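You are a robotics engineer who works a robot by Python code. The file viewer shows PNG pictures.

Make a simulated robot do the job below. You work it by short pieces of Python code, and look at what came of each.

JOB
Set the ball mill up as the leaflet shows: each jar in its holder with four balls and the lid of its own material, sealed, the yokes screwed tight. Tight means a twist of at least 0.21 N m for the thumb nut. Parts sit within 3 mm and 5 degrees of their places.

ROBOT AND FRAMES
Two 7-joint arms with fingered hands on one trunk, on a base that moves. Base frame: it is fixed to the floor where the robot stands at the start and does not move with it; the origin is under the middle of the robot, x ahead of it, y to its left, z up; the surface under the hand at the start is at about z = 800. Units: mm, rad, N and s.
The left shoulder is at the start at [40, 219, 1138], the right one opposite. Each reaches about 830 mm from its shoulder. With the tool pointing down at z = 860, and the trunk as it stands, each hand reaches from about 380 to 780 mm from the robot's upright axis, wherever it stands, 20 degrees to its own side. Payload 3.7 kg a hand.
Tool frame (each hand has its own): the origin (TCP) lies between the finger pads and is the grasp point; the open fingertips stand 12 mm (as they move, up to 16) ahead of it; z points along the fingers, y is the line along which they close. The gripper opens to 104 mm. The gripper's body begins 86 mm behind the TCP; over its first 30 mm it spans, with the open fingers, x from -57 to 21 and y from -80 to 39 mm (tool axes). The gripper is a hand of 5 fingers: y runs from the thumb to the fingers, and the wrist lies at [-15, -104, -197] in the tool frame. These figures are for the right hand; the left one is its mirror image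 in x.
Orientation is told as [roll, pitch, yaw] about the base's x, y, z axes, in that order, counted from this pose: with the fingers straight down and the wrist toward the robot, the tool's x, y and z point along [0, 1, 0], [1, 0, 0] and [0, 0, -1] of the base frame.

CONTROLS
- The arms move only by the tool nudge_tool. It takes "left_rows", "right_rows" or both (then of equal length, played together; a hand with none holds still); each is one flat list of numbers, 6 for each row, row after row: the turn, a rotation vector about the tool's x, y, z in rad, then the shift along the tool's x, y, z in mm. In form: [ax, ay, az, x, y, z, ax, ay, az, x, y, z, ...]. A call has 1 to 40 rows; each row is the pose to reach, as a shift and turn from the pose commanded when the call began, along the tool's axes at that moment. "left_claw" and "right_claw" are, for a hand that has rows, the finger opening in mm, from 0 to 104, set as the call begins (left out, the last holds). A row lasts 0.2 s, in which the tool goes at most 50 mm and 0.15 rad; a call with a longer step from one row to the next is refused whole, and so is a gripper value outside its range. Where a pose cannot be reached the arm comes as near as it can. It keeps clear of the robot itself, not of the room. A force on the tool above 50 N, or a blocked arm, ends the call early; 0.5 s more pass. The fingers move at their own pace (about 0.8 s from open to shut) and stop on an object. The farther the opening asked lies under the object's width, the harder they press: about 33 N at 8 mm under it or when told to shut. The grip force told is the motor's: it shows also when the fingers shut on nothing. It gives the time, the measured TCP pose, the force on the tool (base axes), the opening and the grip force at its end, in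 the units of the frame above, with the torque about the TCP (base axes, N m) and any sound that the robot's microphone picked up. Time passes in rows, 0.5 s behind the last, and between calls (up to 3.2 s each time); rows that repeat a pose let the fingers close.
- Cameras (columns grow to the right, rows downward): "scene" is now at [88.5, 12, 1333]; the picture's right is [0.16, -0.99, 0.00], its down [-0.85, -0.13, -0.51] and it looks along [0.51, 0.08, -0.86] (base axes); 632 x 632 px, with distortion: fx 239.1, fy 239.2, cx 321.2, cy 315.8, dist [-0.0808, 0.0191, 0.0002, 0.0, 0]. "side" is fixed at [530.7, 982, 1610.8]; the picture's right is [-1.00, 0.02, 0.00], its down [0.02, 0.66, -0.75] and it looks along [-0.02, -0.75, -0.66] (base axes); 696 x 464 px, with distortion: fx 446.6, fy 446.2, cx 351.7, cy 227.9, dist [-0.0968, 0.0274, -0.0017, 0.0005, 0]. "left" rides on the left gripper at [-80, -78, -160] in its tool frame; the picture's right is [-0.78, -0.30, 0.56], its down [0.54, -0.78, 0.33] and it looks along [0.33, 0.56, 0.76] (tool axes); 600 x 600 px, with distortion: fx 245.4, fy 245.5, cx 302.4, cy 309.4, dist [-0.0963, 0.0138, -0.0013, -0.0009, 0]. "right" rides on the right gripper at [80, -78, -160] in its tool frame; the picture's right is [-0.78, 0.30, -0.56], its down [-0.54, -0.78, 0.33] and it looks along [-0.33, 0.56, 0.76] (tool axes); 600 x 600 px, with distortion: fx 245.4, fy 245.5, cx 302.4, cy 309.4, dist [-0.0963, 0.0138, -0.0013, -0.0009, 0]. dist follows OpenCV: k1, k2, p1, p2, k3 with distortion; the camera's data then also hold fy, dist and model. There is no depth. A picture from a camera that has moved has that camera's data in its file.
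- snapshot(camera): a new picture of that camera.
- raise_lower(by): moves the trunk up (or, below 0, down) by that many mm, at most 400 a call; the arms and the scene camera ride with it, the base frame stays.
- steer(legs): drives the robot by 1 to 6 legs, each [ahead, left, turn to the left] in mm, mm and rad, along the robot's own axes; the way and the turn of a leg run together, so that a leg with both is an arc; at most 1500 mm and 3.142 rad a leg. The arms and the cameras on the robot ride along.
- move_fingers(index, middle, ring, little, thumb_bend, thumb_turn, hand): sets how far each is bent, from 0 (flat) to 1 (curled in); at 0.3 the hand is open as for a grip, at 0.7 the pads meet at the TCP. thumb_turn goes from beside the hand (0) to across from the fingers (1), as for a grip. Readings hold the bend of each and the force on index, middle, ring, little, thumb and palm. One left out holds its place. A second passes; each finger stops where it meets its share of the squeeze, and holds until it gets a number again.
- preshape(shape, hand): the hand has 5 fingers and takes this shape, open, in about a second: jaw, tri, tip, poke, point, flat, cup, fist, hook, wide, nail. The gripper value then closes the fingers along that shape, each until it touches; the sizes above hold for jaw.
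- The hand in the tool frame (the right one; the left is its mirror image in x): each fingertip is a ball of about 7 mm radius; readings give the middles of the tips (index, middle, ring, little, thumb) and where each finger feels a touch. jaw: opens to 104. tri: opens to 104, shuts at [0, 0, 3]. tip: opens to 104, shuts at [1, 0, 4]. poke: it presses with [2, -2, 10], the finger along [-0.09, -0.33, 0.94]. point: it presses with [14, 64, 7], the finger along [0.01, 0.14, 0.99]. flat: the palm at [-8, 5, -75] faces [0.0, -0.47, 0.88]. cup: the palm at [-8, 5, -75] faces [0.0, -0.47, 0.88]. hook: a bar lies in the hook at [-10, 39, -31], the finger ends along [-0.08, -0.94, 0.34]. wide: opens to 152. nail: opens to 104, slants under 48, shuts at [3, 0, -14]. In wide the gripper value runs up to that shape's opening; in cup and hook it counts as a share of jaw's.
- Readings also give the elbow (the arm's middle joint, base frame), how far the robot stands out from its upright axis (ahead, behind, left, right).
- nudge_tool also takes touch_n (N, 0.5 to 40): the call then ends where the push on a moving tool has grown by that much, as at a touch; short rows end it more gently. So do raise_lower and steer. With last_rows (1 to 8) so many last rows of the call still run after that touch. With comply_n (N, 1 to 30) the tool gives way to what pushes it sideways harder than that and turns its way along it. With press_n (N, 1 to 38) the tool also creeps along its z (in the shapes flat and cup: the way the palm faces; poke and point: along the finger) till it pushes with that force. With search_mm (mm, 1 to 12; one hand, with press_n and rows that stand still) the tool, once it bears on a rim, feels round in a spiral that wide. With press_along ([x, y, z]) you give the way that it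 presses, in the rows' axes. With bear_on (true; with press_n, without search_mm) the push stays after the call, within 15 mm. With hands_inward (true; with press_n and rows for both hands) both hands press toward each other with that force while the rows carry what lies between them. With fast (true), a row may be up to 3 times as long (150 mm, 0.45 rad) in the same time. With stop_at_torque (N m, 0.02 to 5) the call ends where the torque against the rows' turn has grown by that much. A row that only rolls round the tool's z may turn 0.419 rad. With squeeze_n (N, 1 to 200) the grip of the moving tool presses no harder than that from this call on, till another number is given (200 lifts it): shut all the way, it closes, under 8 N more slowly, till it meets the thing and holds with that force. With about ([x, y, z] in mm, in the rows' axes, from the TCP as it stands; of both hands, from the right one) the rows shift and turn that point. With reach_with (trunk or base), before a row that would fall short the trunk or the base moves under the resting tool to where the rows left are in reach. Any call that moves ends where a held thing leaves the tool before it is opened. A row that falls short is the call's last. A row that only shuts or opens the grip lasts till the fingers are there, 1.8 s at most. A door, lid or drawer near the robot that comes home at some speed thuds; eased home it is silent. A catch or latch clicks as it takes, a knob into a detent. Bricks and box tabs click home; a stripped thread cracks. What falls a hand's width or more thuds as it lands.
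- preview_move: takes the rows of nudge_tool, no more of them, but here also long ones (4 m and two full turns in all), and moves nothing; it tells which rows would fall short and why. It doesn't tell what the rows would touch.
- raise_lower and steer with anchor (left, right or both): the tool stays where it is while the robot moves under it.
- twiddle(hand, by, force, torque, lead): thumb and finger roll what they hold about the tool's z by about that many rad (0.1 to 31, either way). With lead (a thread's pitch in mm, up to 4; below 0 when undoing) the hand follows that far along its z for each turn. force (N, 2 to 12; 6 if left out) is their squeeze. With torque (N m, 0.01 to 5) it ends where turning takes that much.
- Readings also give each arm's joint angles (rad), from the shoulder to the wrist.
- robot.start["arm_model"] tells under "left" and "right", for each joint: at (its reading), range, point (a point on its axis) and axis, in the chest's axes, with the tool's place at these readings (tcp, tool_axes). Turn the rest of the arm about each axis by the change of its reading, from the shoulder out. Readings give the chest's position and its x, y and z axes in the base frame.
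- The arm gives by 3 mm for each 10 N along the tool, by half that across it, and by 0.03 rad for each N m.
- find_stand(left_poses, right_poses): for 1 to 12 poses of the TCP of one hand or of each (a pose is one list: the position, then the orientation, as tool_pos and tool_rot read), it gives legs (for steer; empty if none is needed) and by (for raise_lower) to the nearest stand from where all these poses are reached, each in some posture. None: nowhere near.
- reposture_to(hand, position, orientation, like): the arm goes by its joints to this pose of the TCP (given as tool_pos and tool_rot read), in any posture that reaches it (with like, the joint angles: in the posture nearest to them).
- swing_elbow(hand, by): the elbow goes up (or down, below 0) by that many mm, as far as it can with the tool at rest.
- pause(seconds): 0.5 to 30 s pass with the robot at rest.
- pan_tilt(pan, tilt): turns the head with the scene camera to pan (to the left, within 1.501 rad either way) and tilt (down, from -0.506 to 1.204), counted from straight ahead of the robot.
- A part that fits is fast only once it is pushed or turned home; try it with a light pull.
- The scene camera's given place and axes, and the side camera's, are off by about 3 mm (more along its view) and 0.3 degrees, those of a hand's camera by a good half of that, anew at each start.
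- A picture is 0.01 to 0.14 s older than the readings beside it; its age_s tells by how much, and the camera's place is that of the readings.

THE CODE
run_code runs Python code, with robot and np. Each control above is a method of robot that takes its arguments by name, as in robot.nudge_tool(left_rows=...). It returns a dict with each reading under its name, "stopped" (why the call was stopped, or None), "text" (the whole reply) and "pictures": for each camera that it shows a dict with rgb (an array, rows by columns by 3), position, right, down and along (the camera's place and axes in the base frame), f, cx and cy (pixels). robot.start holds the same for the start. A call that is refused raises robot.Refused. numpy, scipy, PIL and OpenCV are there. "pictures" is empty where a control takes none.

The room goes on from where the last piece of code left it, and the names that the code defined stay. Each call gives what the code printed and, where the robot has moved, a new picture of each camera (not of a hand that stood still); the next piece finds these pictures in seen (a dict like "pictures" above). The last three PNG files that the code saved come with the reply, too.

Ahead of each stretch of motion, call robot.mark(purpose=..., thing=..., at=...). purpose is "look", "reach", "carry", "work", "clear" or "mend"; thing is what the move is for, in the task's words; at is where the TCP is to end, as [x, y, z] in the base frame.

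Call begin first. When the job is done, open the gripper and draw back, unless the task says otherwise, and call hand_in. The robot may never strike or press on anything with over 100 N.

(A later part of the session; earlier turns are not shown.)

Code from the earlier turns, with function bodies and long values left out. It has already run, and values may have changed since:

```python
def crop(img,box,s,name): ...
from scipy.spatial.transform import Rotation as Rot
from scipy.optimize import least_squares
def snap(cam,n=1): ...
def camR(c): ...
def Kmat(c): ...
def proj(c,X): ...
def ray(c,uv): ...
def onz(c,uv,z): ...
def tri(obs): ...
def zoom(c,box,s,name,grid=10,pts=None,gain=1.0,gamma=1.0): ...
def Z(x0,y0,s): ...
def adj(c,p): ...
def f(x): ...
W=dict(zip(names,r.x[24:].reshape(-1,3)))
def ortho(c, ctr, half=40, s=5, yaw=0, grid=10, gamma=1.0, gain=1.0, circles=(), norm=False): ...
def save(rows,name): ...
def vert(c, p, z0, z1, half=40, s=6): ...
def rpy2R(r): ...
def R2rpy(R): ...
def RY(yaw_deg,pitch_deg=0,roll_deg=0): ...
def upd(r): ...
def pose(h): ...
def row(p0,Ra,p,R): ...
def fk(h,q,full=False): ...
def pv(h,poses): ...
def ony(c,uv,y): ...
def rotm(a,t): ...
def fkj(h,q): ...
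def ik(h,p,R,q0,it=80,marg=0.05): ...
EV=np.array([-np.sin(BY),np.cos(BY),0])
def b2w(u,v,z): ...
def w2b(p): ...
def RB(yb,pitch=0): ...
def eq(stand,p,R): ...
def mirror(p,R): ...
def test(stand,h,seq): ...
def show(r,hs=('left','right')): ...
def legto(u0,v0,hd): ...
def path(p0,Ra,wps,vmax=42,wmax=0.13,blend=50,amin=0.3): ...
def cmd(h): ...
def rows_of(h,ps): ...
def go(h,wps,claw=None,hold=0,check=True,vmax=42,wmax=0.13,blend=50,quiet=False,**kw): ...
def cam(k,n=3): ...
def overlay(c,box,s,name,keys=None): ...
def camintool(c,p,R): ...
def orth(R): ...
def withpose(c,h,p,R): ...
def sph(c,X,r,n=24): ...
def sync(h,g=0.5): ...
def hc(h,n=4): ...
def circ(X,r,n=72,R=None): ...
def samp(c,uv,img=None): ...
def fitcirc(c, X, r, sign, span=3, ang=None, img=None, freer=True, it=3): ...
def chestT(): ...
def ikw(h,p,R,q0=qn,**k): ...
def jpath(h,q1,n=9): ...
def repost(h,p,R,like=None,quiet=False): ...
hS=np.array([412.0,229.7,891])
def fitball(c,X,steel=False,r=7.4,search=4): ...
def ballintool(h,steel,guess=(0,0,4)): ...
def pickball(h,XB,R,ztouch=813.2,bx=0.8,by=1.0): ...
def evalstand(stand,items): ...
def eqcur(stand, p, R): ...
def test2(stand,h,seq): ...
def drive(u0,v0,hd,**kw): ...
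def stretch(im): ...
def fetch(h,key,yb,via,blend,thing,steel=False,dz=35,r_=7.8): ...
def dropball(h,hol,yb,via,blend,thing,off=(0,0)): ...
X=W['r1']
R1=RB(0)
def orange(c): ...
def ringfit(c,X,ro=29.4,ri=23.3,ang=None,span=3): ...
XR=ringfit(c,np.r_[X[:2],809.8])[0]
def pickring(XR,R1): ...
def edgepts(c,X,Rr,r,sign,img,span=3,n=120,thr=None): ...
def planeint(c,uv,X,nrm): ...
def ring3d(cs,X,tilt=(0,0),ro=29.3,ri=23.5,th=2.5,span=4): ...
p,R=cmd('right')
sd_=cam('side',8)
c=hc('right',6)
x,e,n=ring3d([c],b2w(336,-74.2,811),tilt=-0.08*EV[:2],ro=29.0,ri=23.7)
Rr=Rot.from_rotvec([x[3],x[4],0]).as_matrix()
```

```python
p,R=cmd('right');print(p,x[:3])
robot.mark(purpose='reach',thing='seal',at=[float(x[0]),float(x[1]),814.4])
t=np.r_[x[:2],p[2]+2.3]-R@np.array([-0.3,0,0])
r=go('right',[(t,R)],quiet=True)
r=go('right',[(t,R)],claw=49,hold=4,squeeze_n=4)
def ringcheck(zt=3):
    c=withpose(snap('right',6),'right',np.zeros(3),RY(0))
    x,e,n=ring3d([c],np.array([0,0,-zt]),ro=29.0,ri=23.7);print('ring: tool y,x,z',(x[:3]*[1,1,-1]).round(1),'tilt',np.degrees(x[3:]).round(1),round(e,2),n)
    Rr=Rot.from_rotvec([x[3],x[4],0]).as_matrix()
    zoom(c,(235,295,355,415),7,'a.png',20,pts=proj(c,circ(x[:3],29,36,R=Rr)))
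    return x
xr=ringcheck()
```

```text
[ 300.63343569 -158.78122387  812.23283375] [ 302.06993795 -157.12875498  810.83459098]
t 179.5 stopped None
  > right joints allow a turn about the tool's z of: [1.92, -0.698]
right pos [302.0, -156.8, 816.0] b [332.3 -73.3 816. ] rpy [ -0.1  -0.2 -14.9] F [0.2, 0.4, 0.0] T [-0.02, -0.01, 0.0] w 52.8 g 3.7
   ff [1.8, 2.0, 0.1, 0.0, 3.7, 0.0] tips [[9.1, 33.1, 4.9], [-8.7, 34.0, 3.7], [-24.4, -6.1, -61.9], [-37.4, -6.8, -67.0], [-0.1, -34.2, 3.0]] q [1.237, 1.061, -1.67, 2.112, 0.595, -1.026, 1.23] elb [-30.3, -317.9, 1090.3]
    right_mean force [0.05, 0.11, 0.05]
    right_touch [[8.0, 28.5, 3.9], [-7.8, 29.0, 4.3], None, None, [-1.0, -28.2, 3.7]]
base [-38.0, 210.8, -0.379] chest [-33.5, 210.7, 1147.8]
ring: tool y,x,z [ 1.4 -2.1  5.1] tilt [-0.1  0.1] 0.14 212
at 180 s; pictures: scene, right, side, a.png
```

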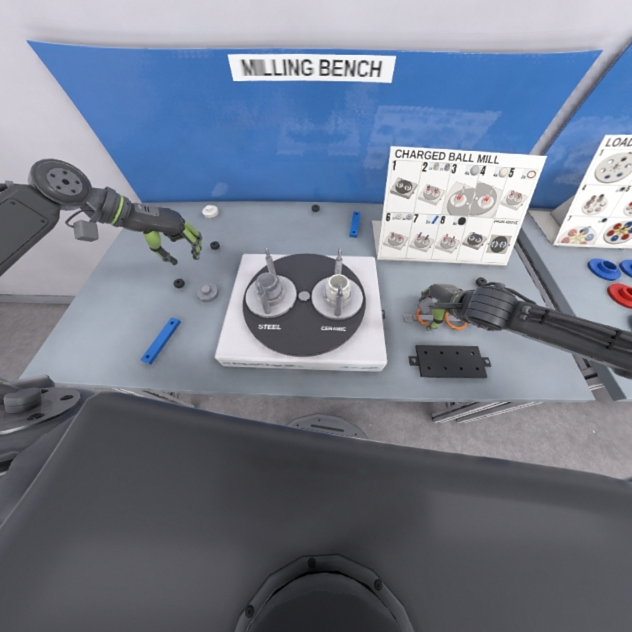

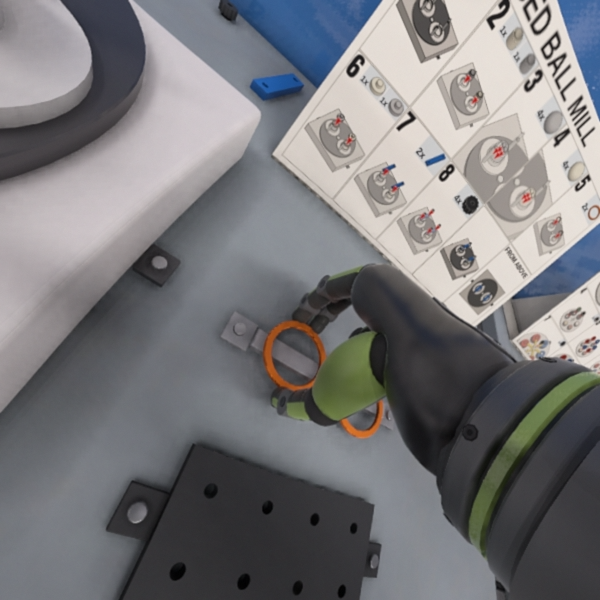

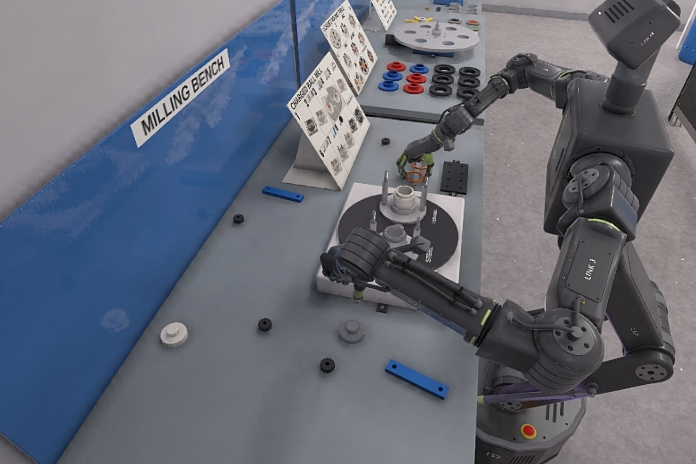

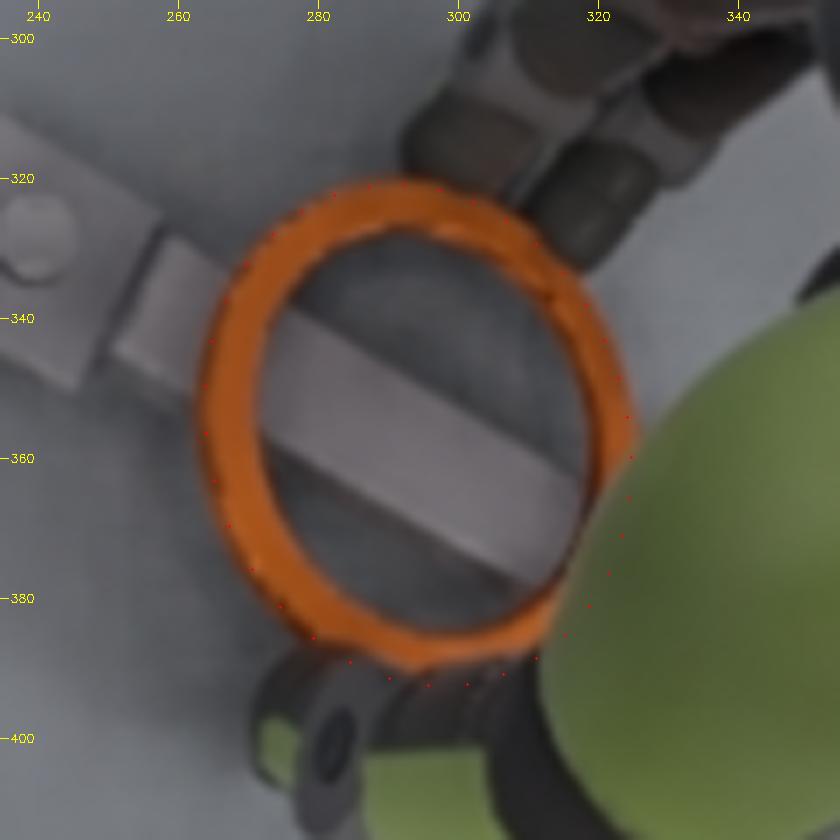

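```python
robot.mark(purpose='carry',thing='seal',at=[412,229.7,930])
p,R=cmd('right')
r=go('right',[(p+[0,0,10],R)],hold=2,vmax=6)
xr=ringcheck(5)
```

```text
t 180.8 stopped None
  > right joints allow a turn about the tool's z of: [1.92, -3.84]
right pos [302.8, -156.5, 827.1] b [333.  -72.8 827.1] rpy [ -0.1  -0.2 -14.9] F [-0.3, -0.7, -0.5] T [0.01, -0.01, 0.02] w 52.3 g 4.3
   ff [1.8, 2.0, 0.0, 0.1, 3.7, 0.0] tips [[9.1, 33.1, 4.9], [-8.7, 34.0, 3.7], [-24.5, -5.8, -62.2], [-37.4, -6.8, -67.0], [-0.1, -34.2, 3.0]] q [1.257, 1.068, -1.658, 2.128, 0.623, -1.042, 1.216] elb [-29.2, -318.3, 1091.0]
    right_mean force [0.01, 0.01, 0.38]
    right_touch [[7.8, 27.7, 4.2], [-7.7, 28.0, 2.7], None, None, [0.1, -27.6, 2.4]]
base [-38.0, 210.8, -0.379] chest [-33.5, 210.7, 1147.8]
ring: tool y,x,z [ 1.4 -1.9  5. ] tilt [-1.3  0.4] 0.13 214
at 181 s; pictures: scene, right, side, a.png
```

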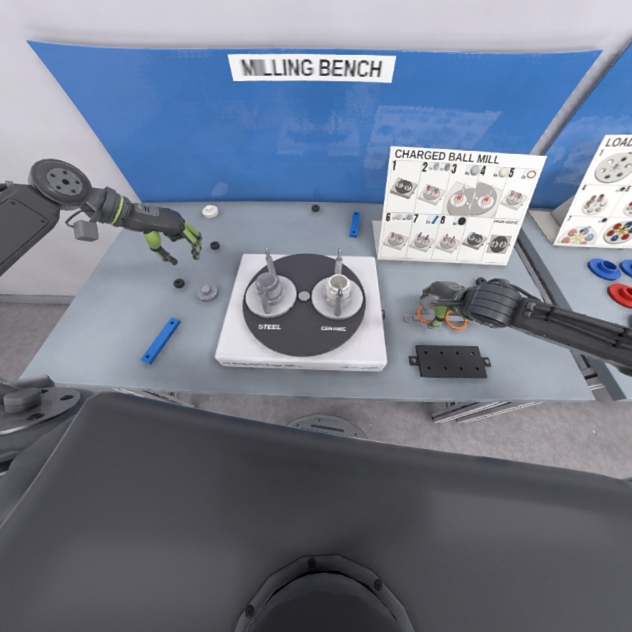

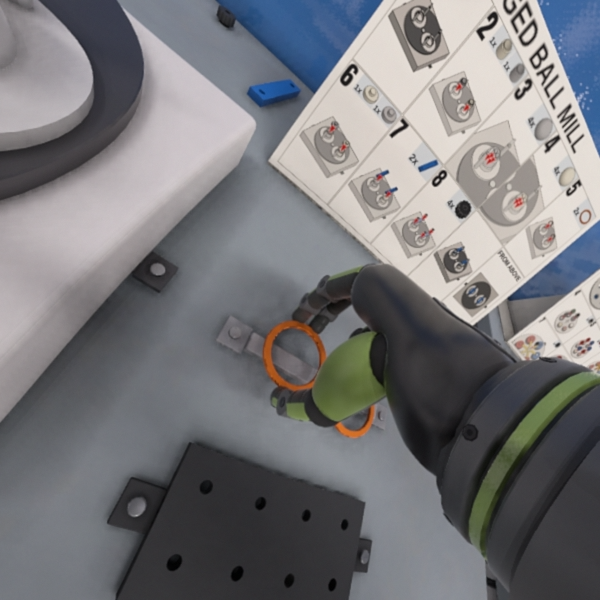

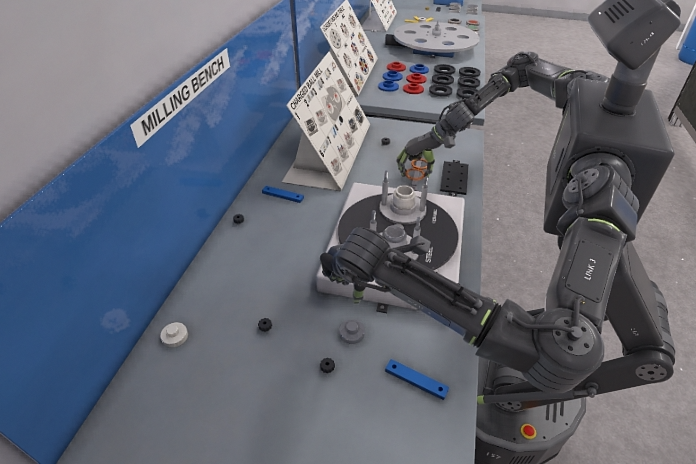

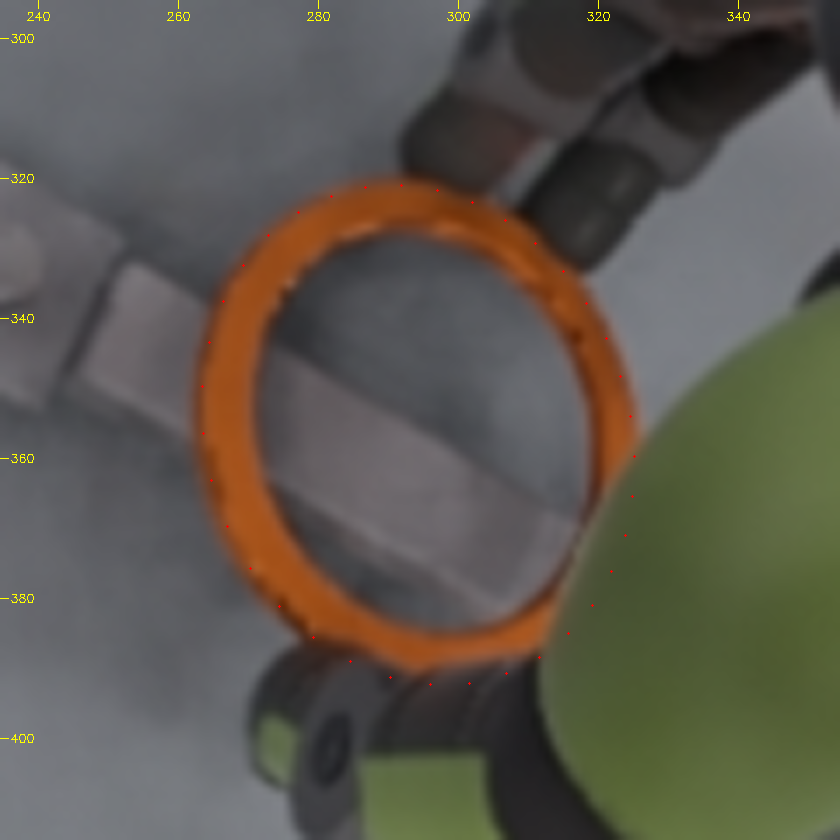

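```python
p,R=cmd('right');R2=RB(120)
r=go('right',[(p+[0,0,90],RB(10)),(b2w(335,50,1020),RB(70)),(np.r_[hS[:2],1022],R2),(np.r_[hS[:2],942],R2)],blend=[40,70,22],vmax=36)
xr=ringcheck(5)
sync('right',0.6)
c=hc('right',8)
zoom(c,(230,295,350,415),8,'b.png',20)
```

```text
t 185.9 stopped None
  > right joints allow a turn about the tool's z of: [2.094, -0.524]
right pos [409.3, 229.9, 942.7] b [335.9 328.  942.7] rpy [  0.   -0.2 105.1] F [-0.3, -0.2, -0.5] T [0.01, -0.02, -0.01] w 52.3 g 3.9
   ff [1.6, 1.9, 0.0, 0.1, 3.6, 0.1] tips [[9.1, 33.1, 4.9], [-8.7, 34.0, 3.7], [-24.5, -5.8, -62.2], [-37.4, -6.8, -67.0], [-0.1, -34.2, 3.0]] q [1.531, -0.129, -1.536, 1.063, 2.089, -1.26, -1.114] elb [234.4, -69.4, 1139.1]
    right_touch [[8.1, 28.0, 4.2], [-8.3, 28.1, 3.9], None, None, [-0.6, -28.4, 3.4]]
base [-38.0, 210.8, -0.378] chest [-32.0, 212.7, 1148.8]
ring: tool y,x,z [ 1.9 -2.5  5.9] tilt [-0.8 -1. ] 0.18 189
sync [-2.6 -0.3 -0.3] [0.24 0.03 0.01]
at 186 s; pictures: scene, right, side, a.png, b.png
```

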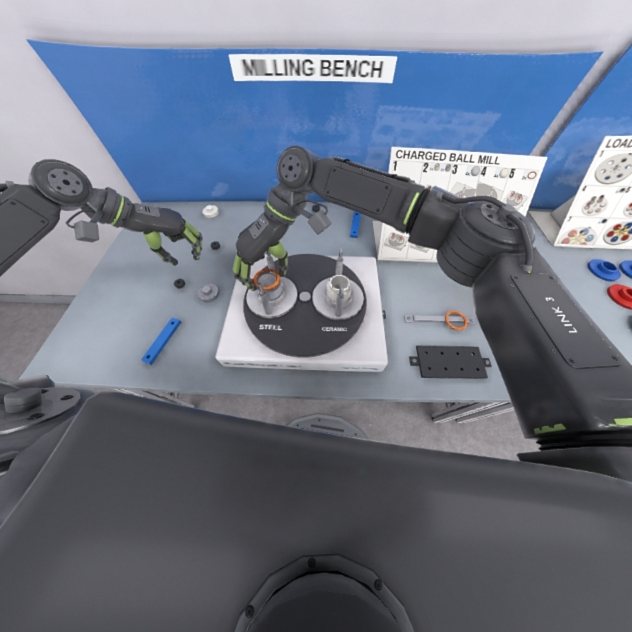

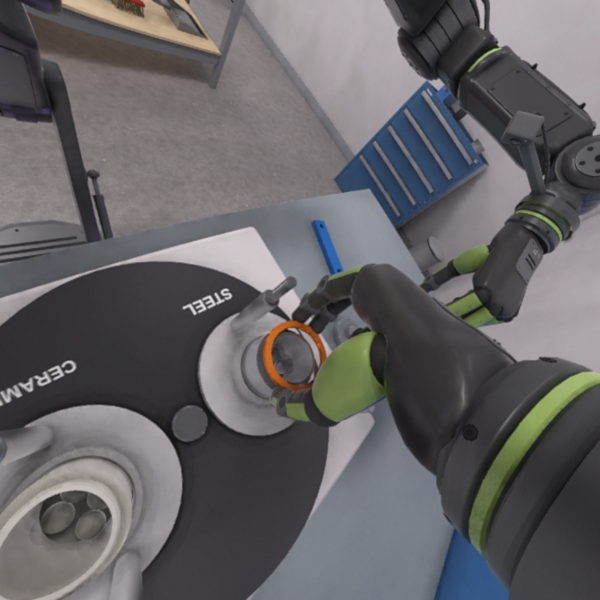

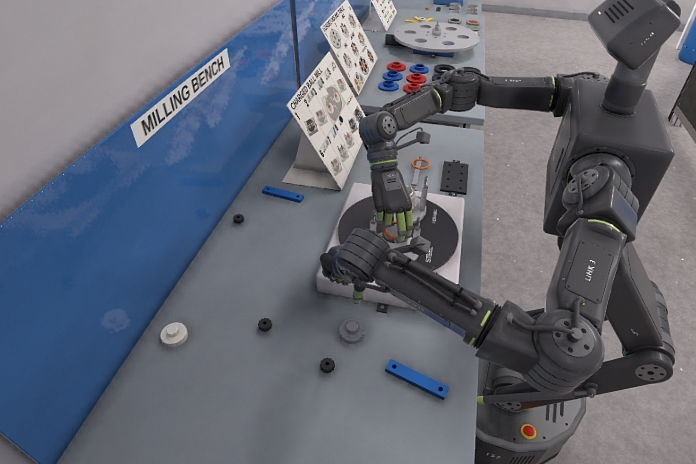

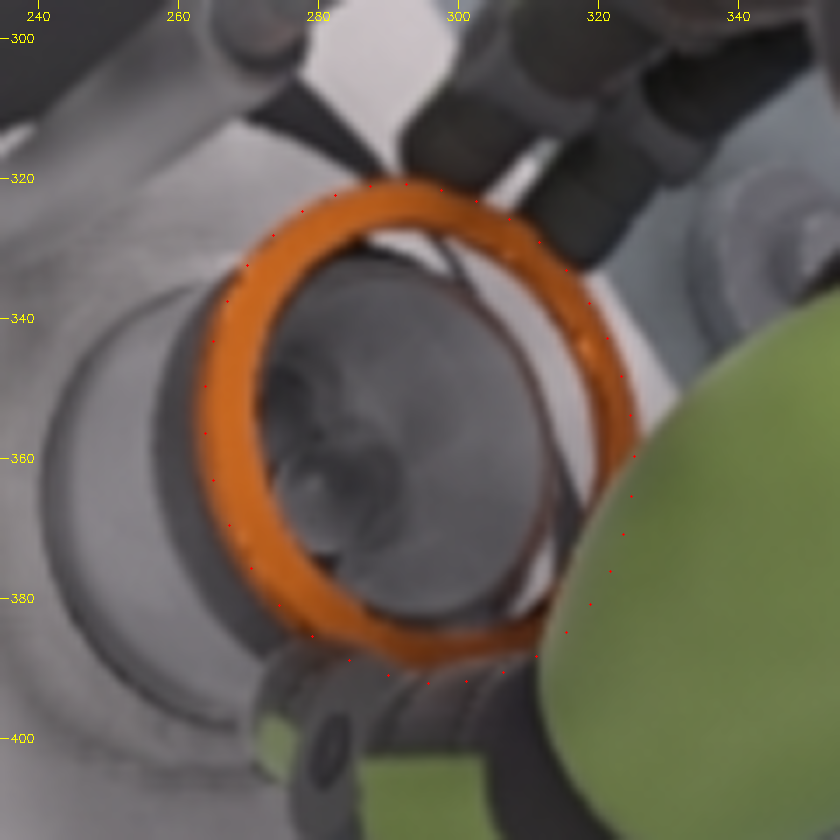

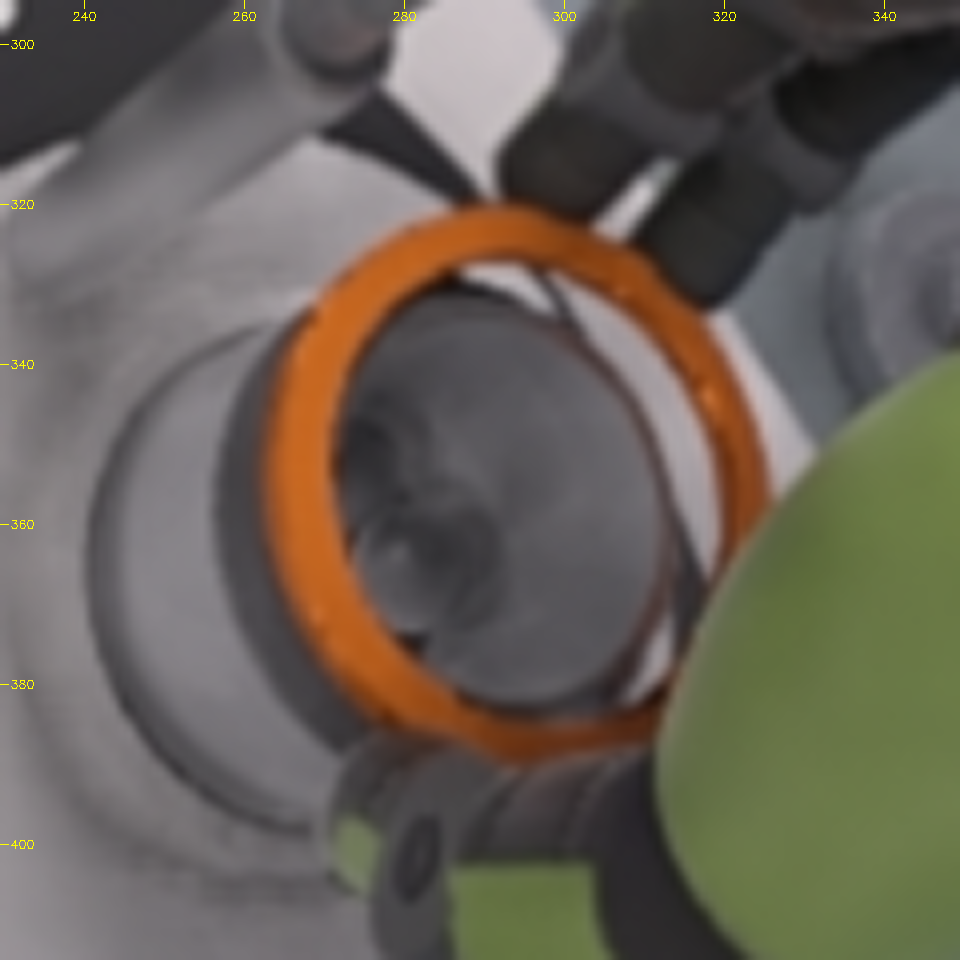

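```python
sync('left',0.5)
l=hc('left',10);s=cam('scene',10);c=hc('right',10)
PICS=[('ringS',dict(right=c,left=l,scene=s))]
ims=[]
for cc,hw,sc_ in ((l,45,8),(s,22,16)):
    u=proj(cc,np.r_[hS[:2],925])[0]
    ims.append(zoom(cc,(u[0]-hw,u[1]-hw,u[0]+hw,u[1]+hw),sc_,None,10))
save(ims,'a.png')
```

```text
sync [-1.5  1.2 -0. ] [-0.31  0.32  0.2 ]
at 186 s; pictures: a.png
```

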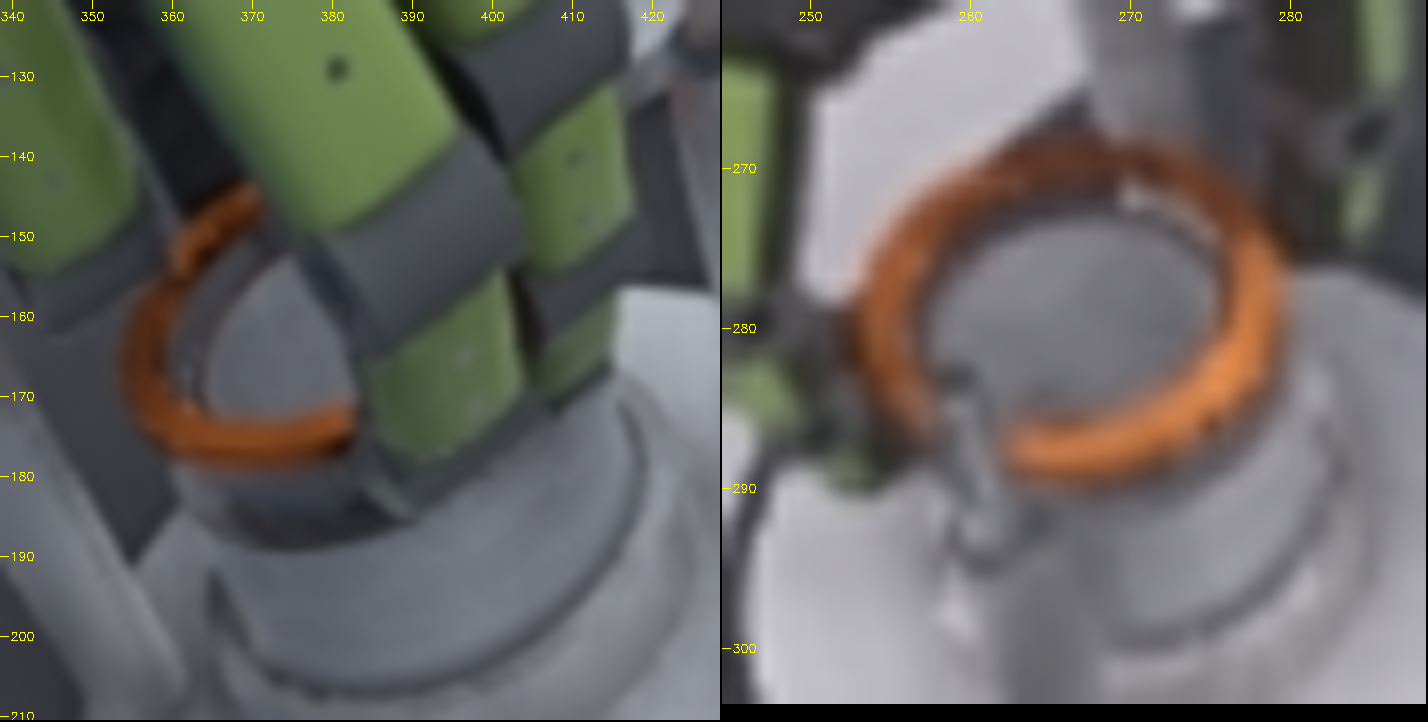

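```python
ims=[ortho(cc,np.r_[hS[:2],931],36,7,circles=(19.3,22.5),gamma=0.7) for cc in (c,l,s)]
ims2=[ortho(cc,np.r_[hS[:2],922],36,7,circles=(27.8,),gamma=0.7) for cc in (c,l,s)]
save([ims,ims2],'a.png')
print(cmd('right')[0])
```

```text
[410.43137528 229.49986275 941.8416668 ]
at 186 s; pictures: a.png
```

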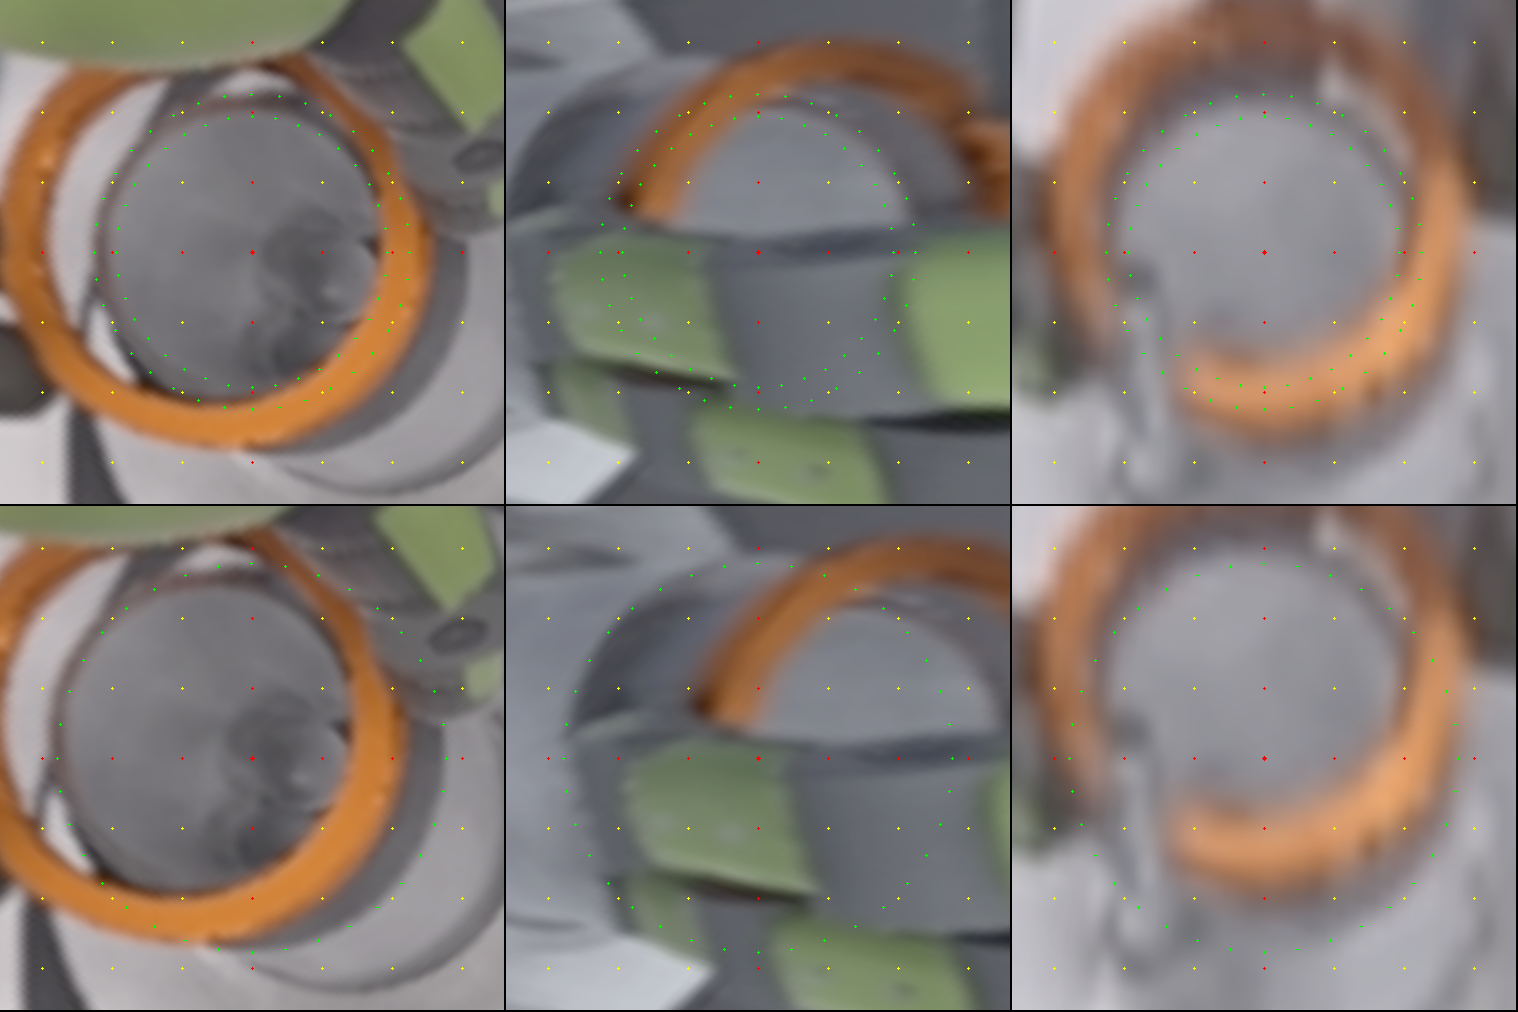

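```python
def ringfit2(cc,X,ang=None,span=3.5):
    # band centre line from colour; robust to blur
    o=orange(cc);X=np.array(X,float)
    for it in range(3):
        a=np.arange(0,360,4.)
        if ang: a=a[[any((x-a0)%360<=(a1-a0)%360 for a0,a1 in ang) for x in a]]
        t=np.radians(a);rs=np.arange(-7,7.01,0.1)+26.3;e=np.c_[np.cos(t),np.sin(t),0*t]
        P=X+rs[None,:,None]*e[:,None,:];v=samp(cc,proj(cc,P.reshape(-1,3)),o).reshape(len(t),-1)
        pts=[]
        for i in range(len(t)):
            m=v[i].max();b=max(v[i,:8].mean(),v[i,-8:].mean())
            if m-b<18 or b>0.45*m: continue
            k=np.where(v[i]>(m+b)/2)[0];w=(k[-1]-k[0])*.1
            if w<4: continue
            pts.append(X[:2]+e[i,:2]*(rs[k[0]]+rs[k[-1]])/2)
        pts=np.array(pts);s_=least_squares(lambda x:np.linalg.norm(pts-x,axis=1)-26.3,X[:2],loss='cauchy',f_scale=0.3);X[:2]=s_.x
    return X,np.median(abs(s_.fun)),len(pts),np.median(s_.fun)
A=[];B=[]
zr=938
for cc,g,arc,rarc in ((c,(0,0),[(340,165)],[(20,270)]),(l,(2,-2),[(290,10)],[(315,70)]),(s,(2,0),[(270,90)],[(170,100)])):
    j=fitcirc(cc,np.r_[hS[:2]+g,931],19.5,-1,span=2.5,ang=arc,freer=False)
    q=ringfit2(cc,np.r_[hS[:2]+g,zr],rarc)
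    d=np.r_[hS[:2],zr]-cc['position'];k=d[:2]/d[2]
    print('rim',j[0].round(1),round(j[2],2),j[3],'ring',q[0].round(1),np.round(q[1:],2),'d',(q[0]-j[0])[:2].round(2),'k',k.round(2))
    A+=[[1,0,-k[0]],[0,1,-k[1]]];B+=list((q[0]-j[0])[:2])
A=np.array(A);B=np.array(B);w=np.array([1,1,.6,.6,.5,.5])
sol=np.linalg.lstsq(A*w[:,None],B*w,rcond=None)[0];print(sol,A@sol-B)
```

```text
rim [412.5 230.8 931. ] 0.18 47 ring [411.8 230.8 938. ] [ 0.15 59.    0.1 ] d [-0.7   0.06] k [-0.36 -0.59]
rim [412.8 227.6 931. ] 0.12 20 ring [411.8 228.4 938. ] [ 0.16 29.   -0.04] d [-1.02  0.81] k [0.02 1.38]
rim [413.8 231.  931. ] 0.3 45 ring [411.8 230.1 938. ] [ 0.2  73.   -0.15] d [-1.94 -0.86] k [-0.88 -0.1 ]
[-0.80262258  0.12115267 -0.45106524] [-0.26660833 -0.20996793  0.22433141 -0.07004911  0.74339606  0.94074242]
at 186 s; pictures: none, as the robot has not moved
```

```python
p,R=cmd('right');t=p+[0.85,-0.1,0]
r=go('right',[(t-[0,0,3],R),(t-[0,0,16],R)],vmax=2.2,blend=1,touch_n=1.5)
xr=ringcheck(5)
```

```text
t 187.9 stopped stopped in row 8 (right hand): the force on the tool changed by as much as was asked; the commanded pose now lies on the row's line, as far along as the tool got
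  > right joints allow a turn about the tool's z of: [2.269, -0.349]
  > stopped in row 8 (right hand): the force on the tool changed by as much as was asked; the commanded pose now lies on the row's line, as far along as the tool got
right pos [413.2, 230.3, 932.0] b [339.5 329.4 932. ] rpy [  0.   -0.2 105.1] F [0.5, -0.4, -0.1] T [-0.02, -0.04, 0.04] w 51.8 g 4.1
   ff [1.5, 2.2, 0.0, 0.0, 3.4, 0.0] tips [[9.1, 33.1, 4.9], [-8.7, 34.0, 3.7], [-24.5, -5.8, -62.2], [-37.4, -6.8, -67.0], [0.7, -34.3, 2.8]] q [1.504, -0.141, -1.538, 1.035, 2.072, -1.258, -1.134] elb [227.9, -67.3, 1134.1]
    right_touch [[6.8, 28.4, 0.6], [-8.3, 27.9, 4.0], None, None, [0.1, -28.3, 2.6]]
base [-38.0, 210.8, -0.379] chest [-32.2, 212.2, 1151.3]
ring: tool y,x,z [ 1.6 -2.2  1.4] tilt [10.5 -2.5] 0.14 173
at 188 s; pictures: scene, right, side, a.png
```

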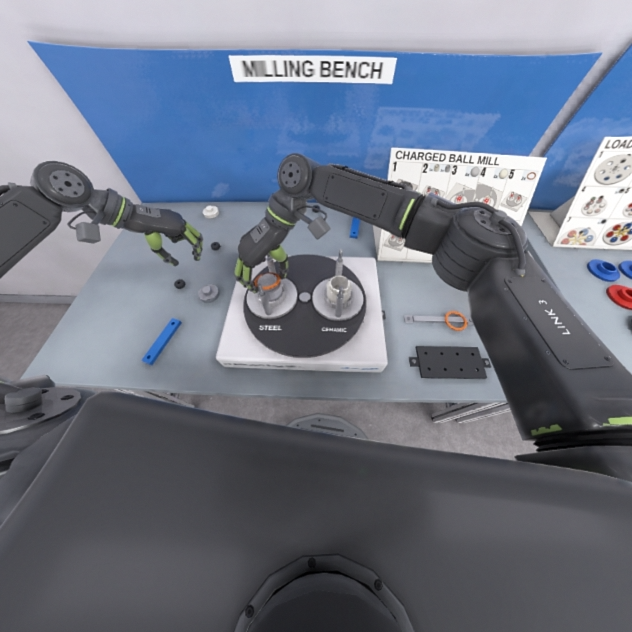

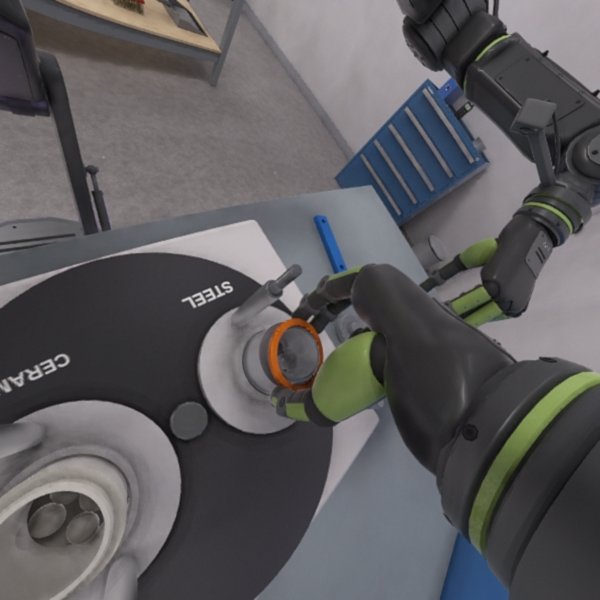

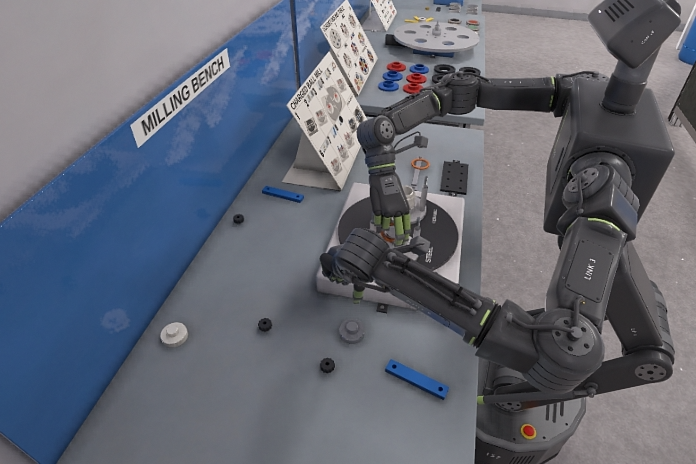

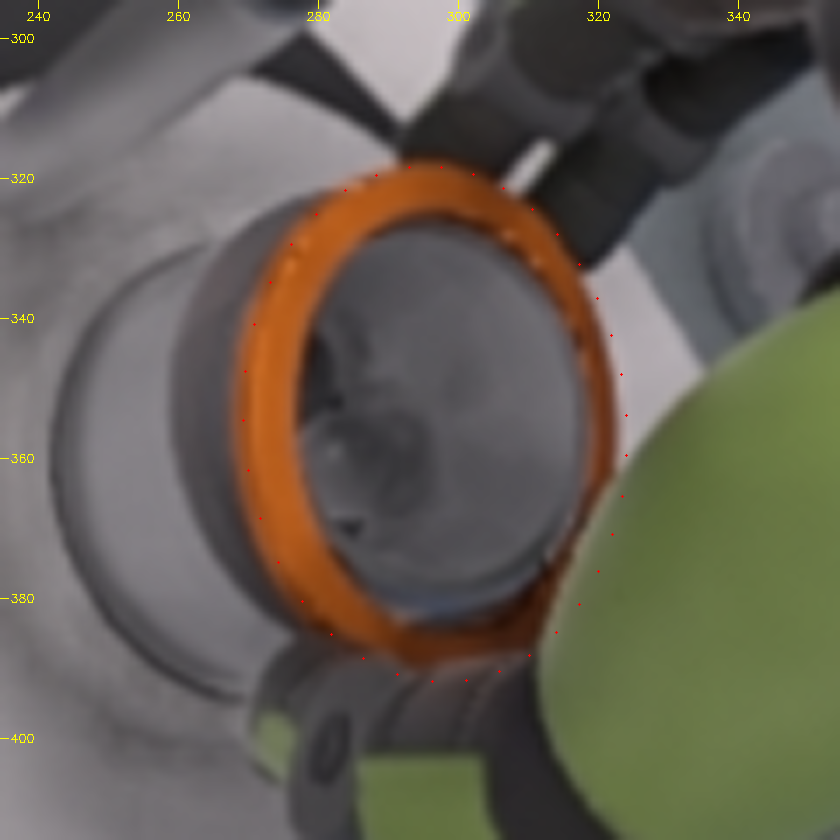

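```python
sync('right');c=hc('right',10);p,R=cmd('right');print(p)
j=fitcirc(c,np.r_[hS[:2],931],19.5,-1,span=2.5,ang=[(330,150)],freer=False);print('rim',j)
print('plate',fitcirc(c,np.r_[hS[:2],878],61.1,-1,span=4,ang=[(170,310)],freer=False))
print('hub',fitcirc(c,W['hub'],14,-1,span=3))
c0=PICS[0][1]['right']
print('plate0',fitcirc(c0,np.r_[hS[:2],878],61.1,-1,span=4,ang=[(170,310)],freer=False))
print('hub0',fitcirc(c0,W['hub'],14,-1,span=3))
print('ring ctr',p+R@np.array([-2.2+1.0,1.6-1.0,-0.6]))
save([ortho(c,np.r_[hS[:2],931],36,10,circles=(19.3,22.5),gamma=0.7)],'a.png')
```

```text
[412.92812466 230.2985847  931.59235708]
rim (array([411.52990841, 232.40704618, 931.        ]), 19.5, np.float64(0.17570047541501665), np.int64(44))
plate (array([410.86533436, 230.06591934, 878.        ]), 61.1, np.float64(0.14802550127365066), np.int64(35))
hub (array([390.91488294, 152.83680638, 875.11739422]), np.float64(13.957174396414247), np.float64(0.10021856943155338), np.int64(90))
plate0 (array([412.12357132, 228.93197481, 878.        ]), 61.1, np.float64(0.16815078086160895), np.int64(35))
hub0 (array([392.08861031, 151.66385754, 875.11739422]), np.float64(13.974921790606947), np.float64(0.0999504271971201), np.int64(90))
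ring ctr [413.9314032  231.18765844 932.19483535]
at 188 s; pictures: a.png
```

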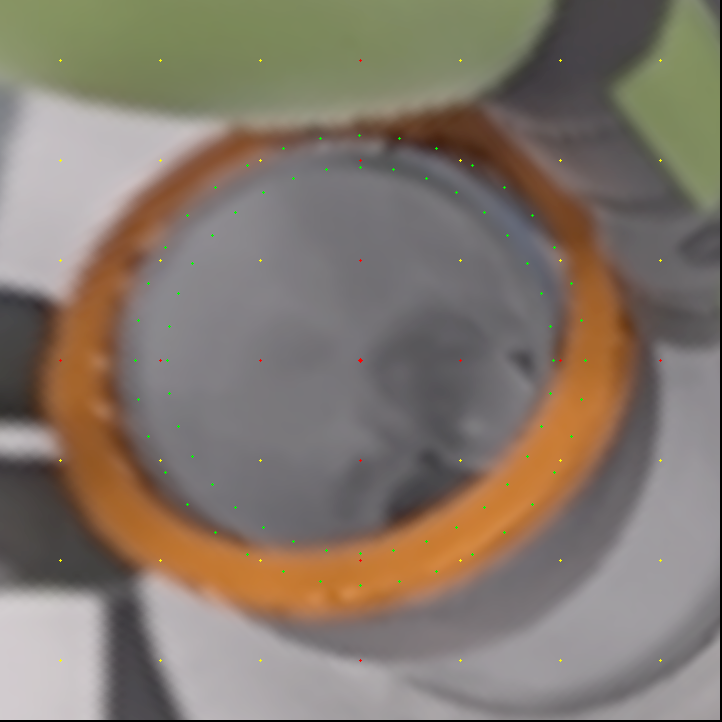

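```python
p,R=cmd('right');t=p+[-2.3,0.2,0]
r=go('right',[(t,R)],vmax=1.5,hold=1)
xr=ringcheck(3)
c=hc('right',8);print(t)
print('plate',fitcirc(c,np.r_[hS[:2],878],61.1,-1,span=4,ang=[(170,310)],freer=False))
print('hub',fitcirc(c,W['hub'],14,-1,span=3))
```

```text
t 189.1 stopped None
  > right joints allow a turn about the tool's z of: [2.269, -0.349]
right pos [410.9, 230.5, 931.7] b [337.2 329.  931.7] rpy [-1.00e-01 -2.00e-01  1.05e+02] F [0.6, -1.8, -0.8] T [-0.02, -0.01, 0.01] w 52.1 g 4.1
   ff [1.2, 1.9, 0.1, 0.0, 4.3, 0.0] tips [[7.7, 33.0, 3.6], [-8.1, 34.1, 3.8], [-24.5, -5.8, -62.2], [-37.4, -6.8, -67.0], [-0.5, -34.0, 2.9]] q [1.504, -0.134, -1.539, 1.052, 2.068, -1.251, -1.122] elb [231.2, -67.5, 1132.2]
    right_touch [[6.1, 27.9, 0.7], [-7.0, 27.2, 3.9], None, None, [-1.8, -29.2, 2.8]]
base [-38.0, 210.8, -0.379] chest [-32.3, 211.9, 1151.3]
ring: tool y,x,z [-0.6 -1.9 -1.2] tilt [ 9.6 -0.4] 0.17 159
[410.62812466 230.4985847  931.59235708]
plate (array([410.93251762, 229.53471618, 878.        ]), 61.1, np.float64(0.1479784478495887), np.int64(35))
hub (array([391.13182126, 152.26516851, 875.11739422]), np.float64(13.93590281129003), np.float64(0.10207008427439668), np.int64(90))
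at 189 s; pictures: scene, side, a.png
```

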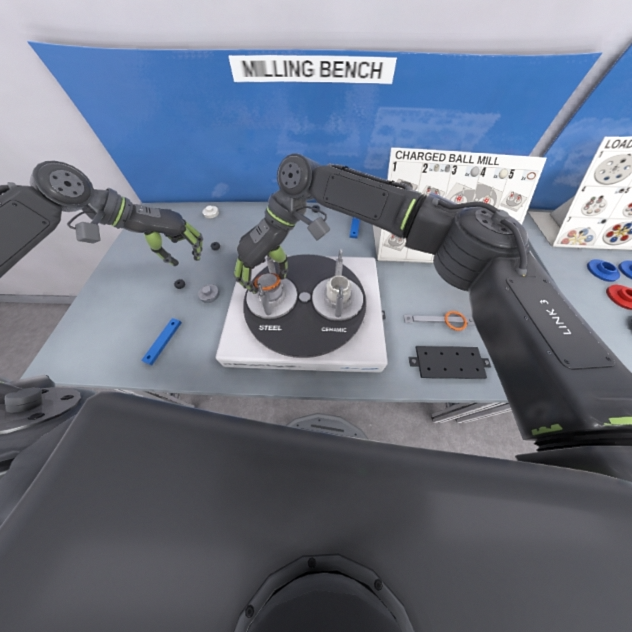

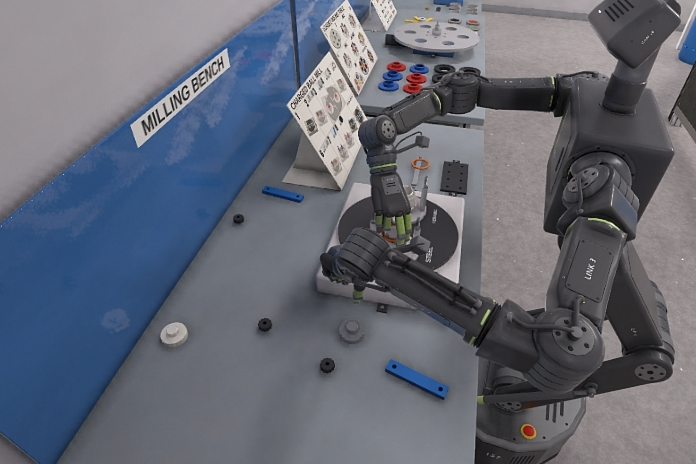

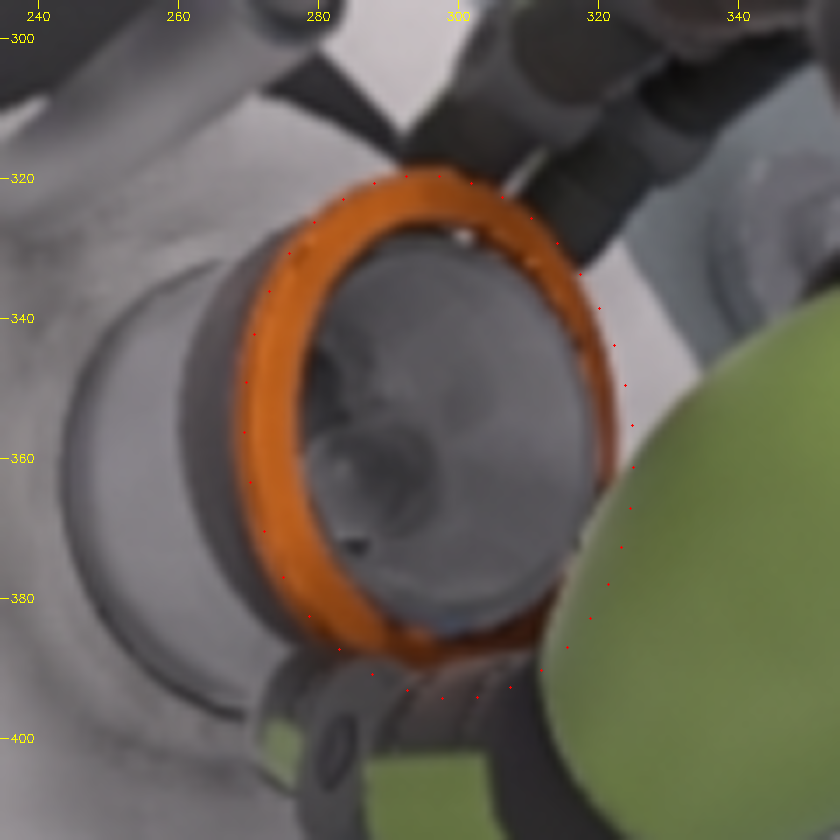

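```python
p,R=cmd('right')
r=go('right',[(p-[0,0,6],R)],vmax=1.5,touch_n=2)
c=hc('right',8);zoom(c,(235,295,355,415),7,'a.png',20,gamma=0.8)
```

```text
t 190.5 stopped stopped in row 5 (right hand): the force on the tool changed by as much as was asked; the commanded pose now lies on the row's line, as far along as the tool got
  > right joints allow a turn about the tool's z of: [2.269, -0.524]
  > stopped in row 5 (right hand): the force on the tool changed by as much as was asked; the commanded pose now lies on the row's line, as far along as the tool got
right pos [412.4, 228.8, 931.3] b [339.1 327.7 931.3] rpy [  0.   -0.2 105. ] F [0.7, -2.3, -0.3] T [0.04, 0.0, -0.02] w 49.2 g 3.3
   ff [0.8, 0.9, 0.0, 0.1, 4.5, 0.0] tips [[8.3, 29.6, 3.9], [-9.1, 31.7, 3.0], [-24.5, -5.8, -62.2], [-37.4, -6.8, -67.0], [0.7, -33.8, 3.7]] q [1.501, -0.133, -1.538, 1.054, 2.066, -1.253, -1.124] elb [231.4, -67.8, 1133.2]
    right_touch [[6.3, 27.5, 8.5], [-8.2, 27.9, 5.2], None, None, [-1.1, -25.8, 2.1]]
base [-38.0, 210.8, -0.379] chest [-32.3, 211.7, 1151.3]
at 192 s; pictures: scene, side, a.png
```

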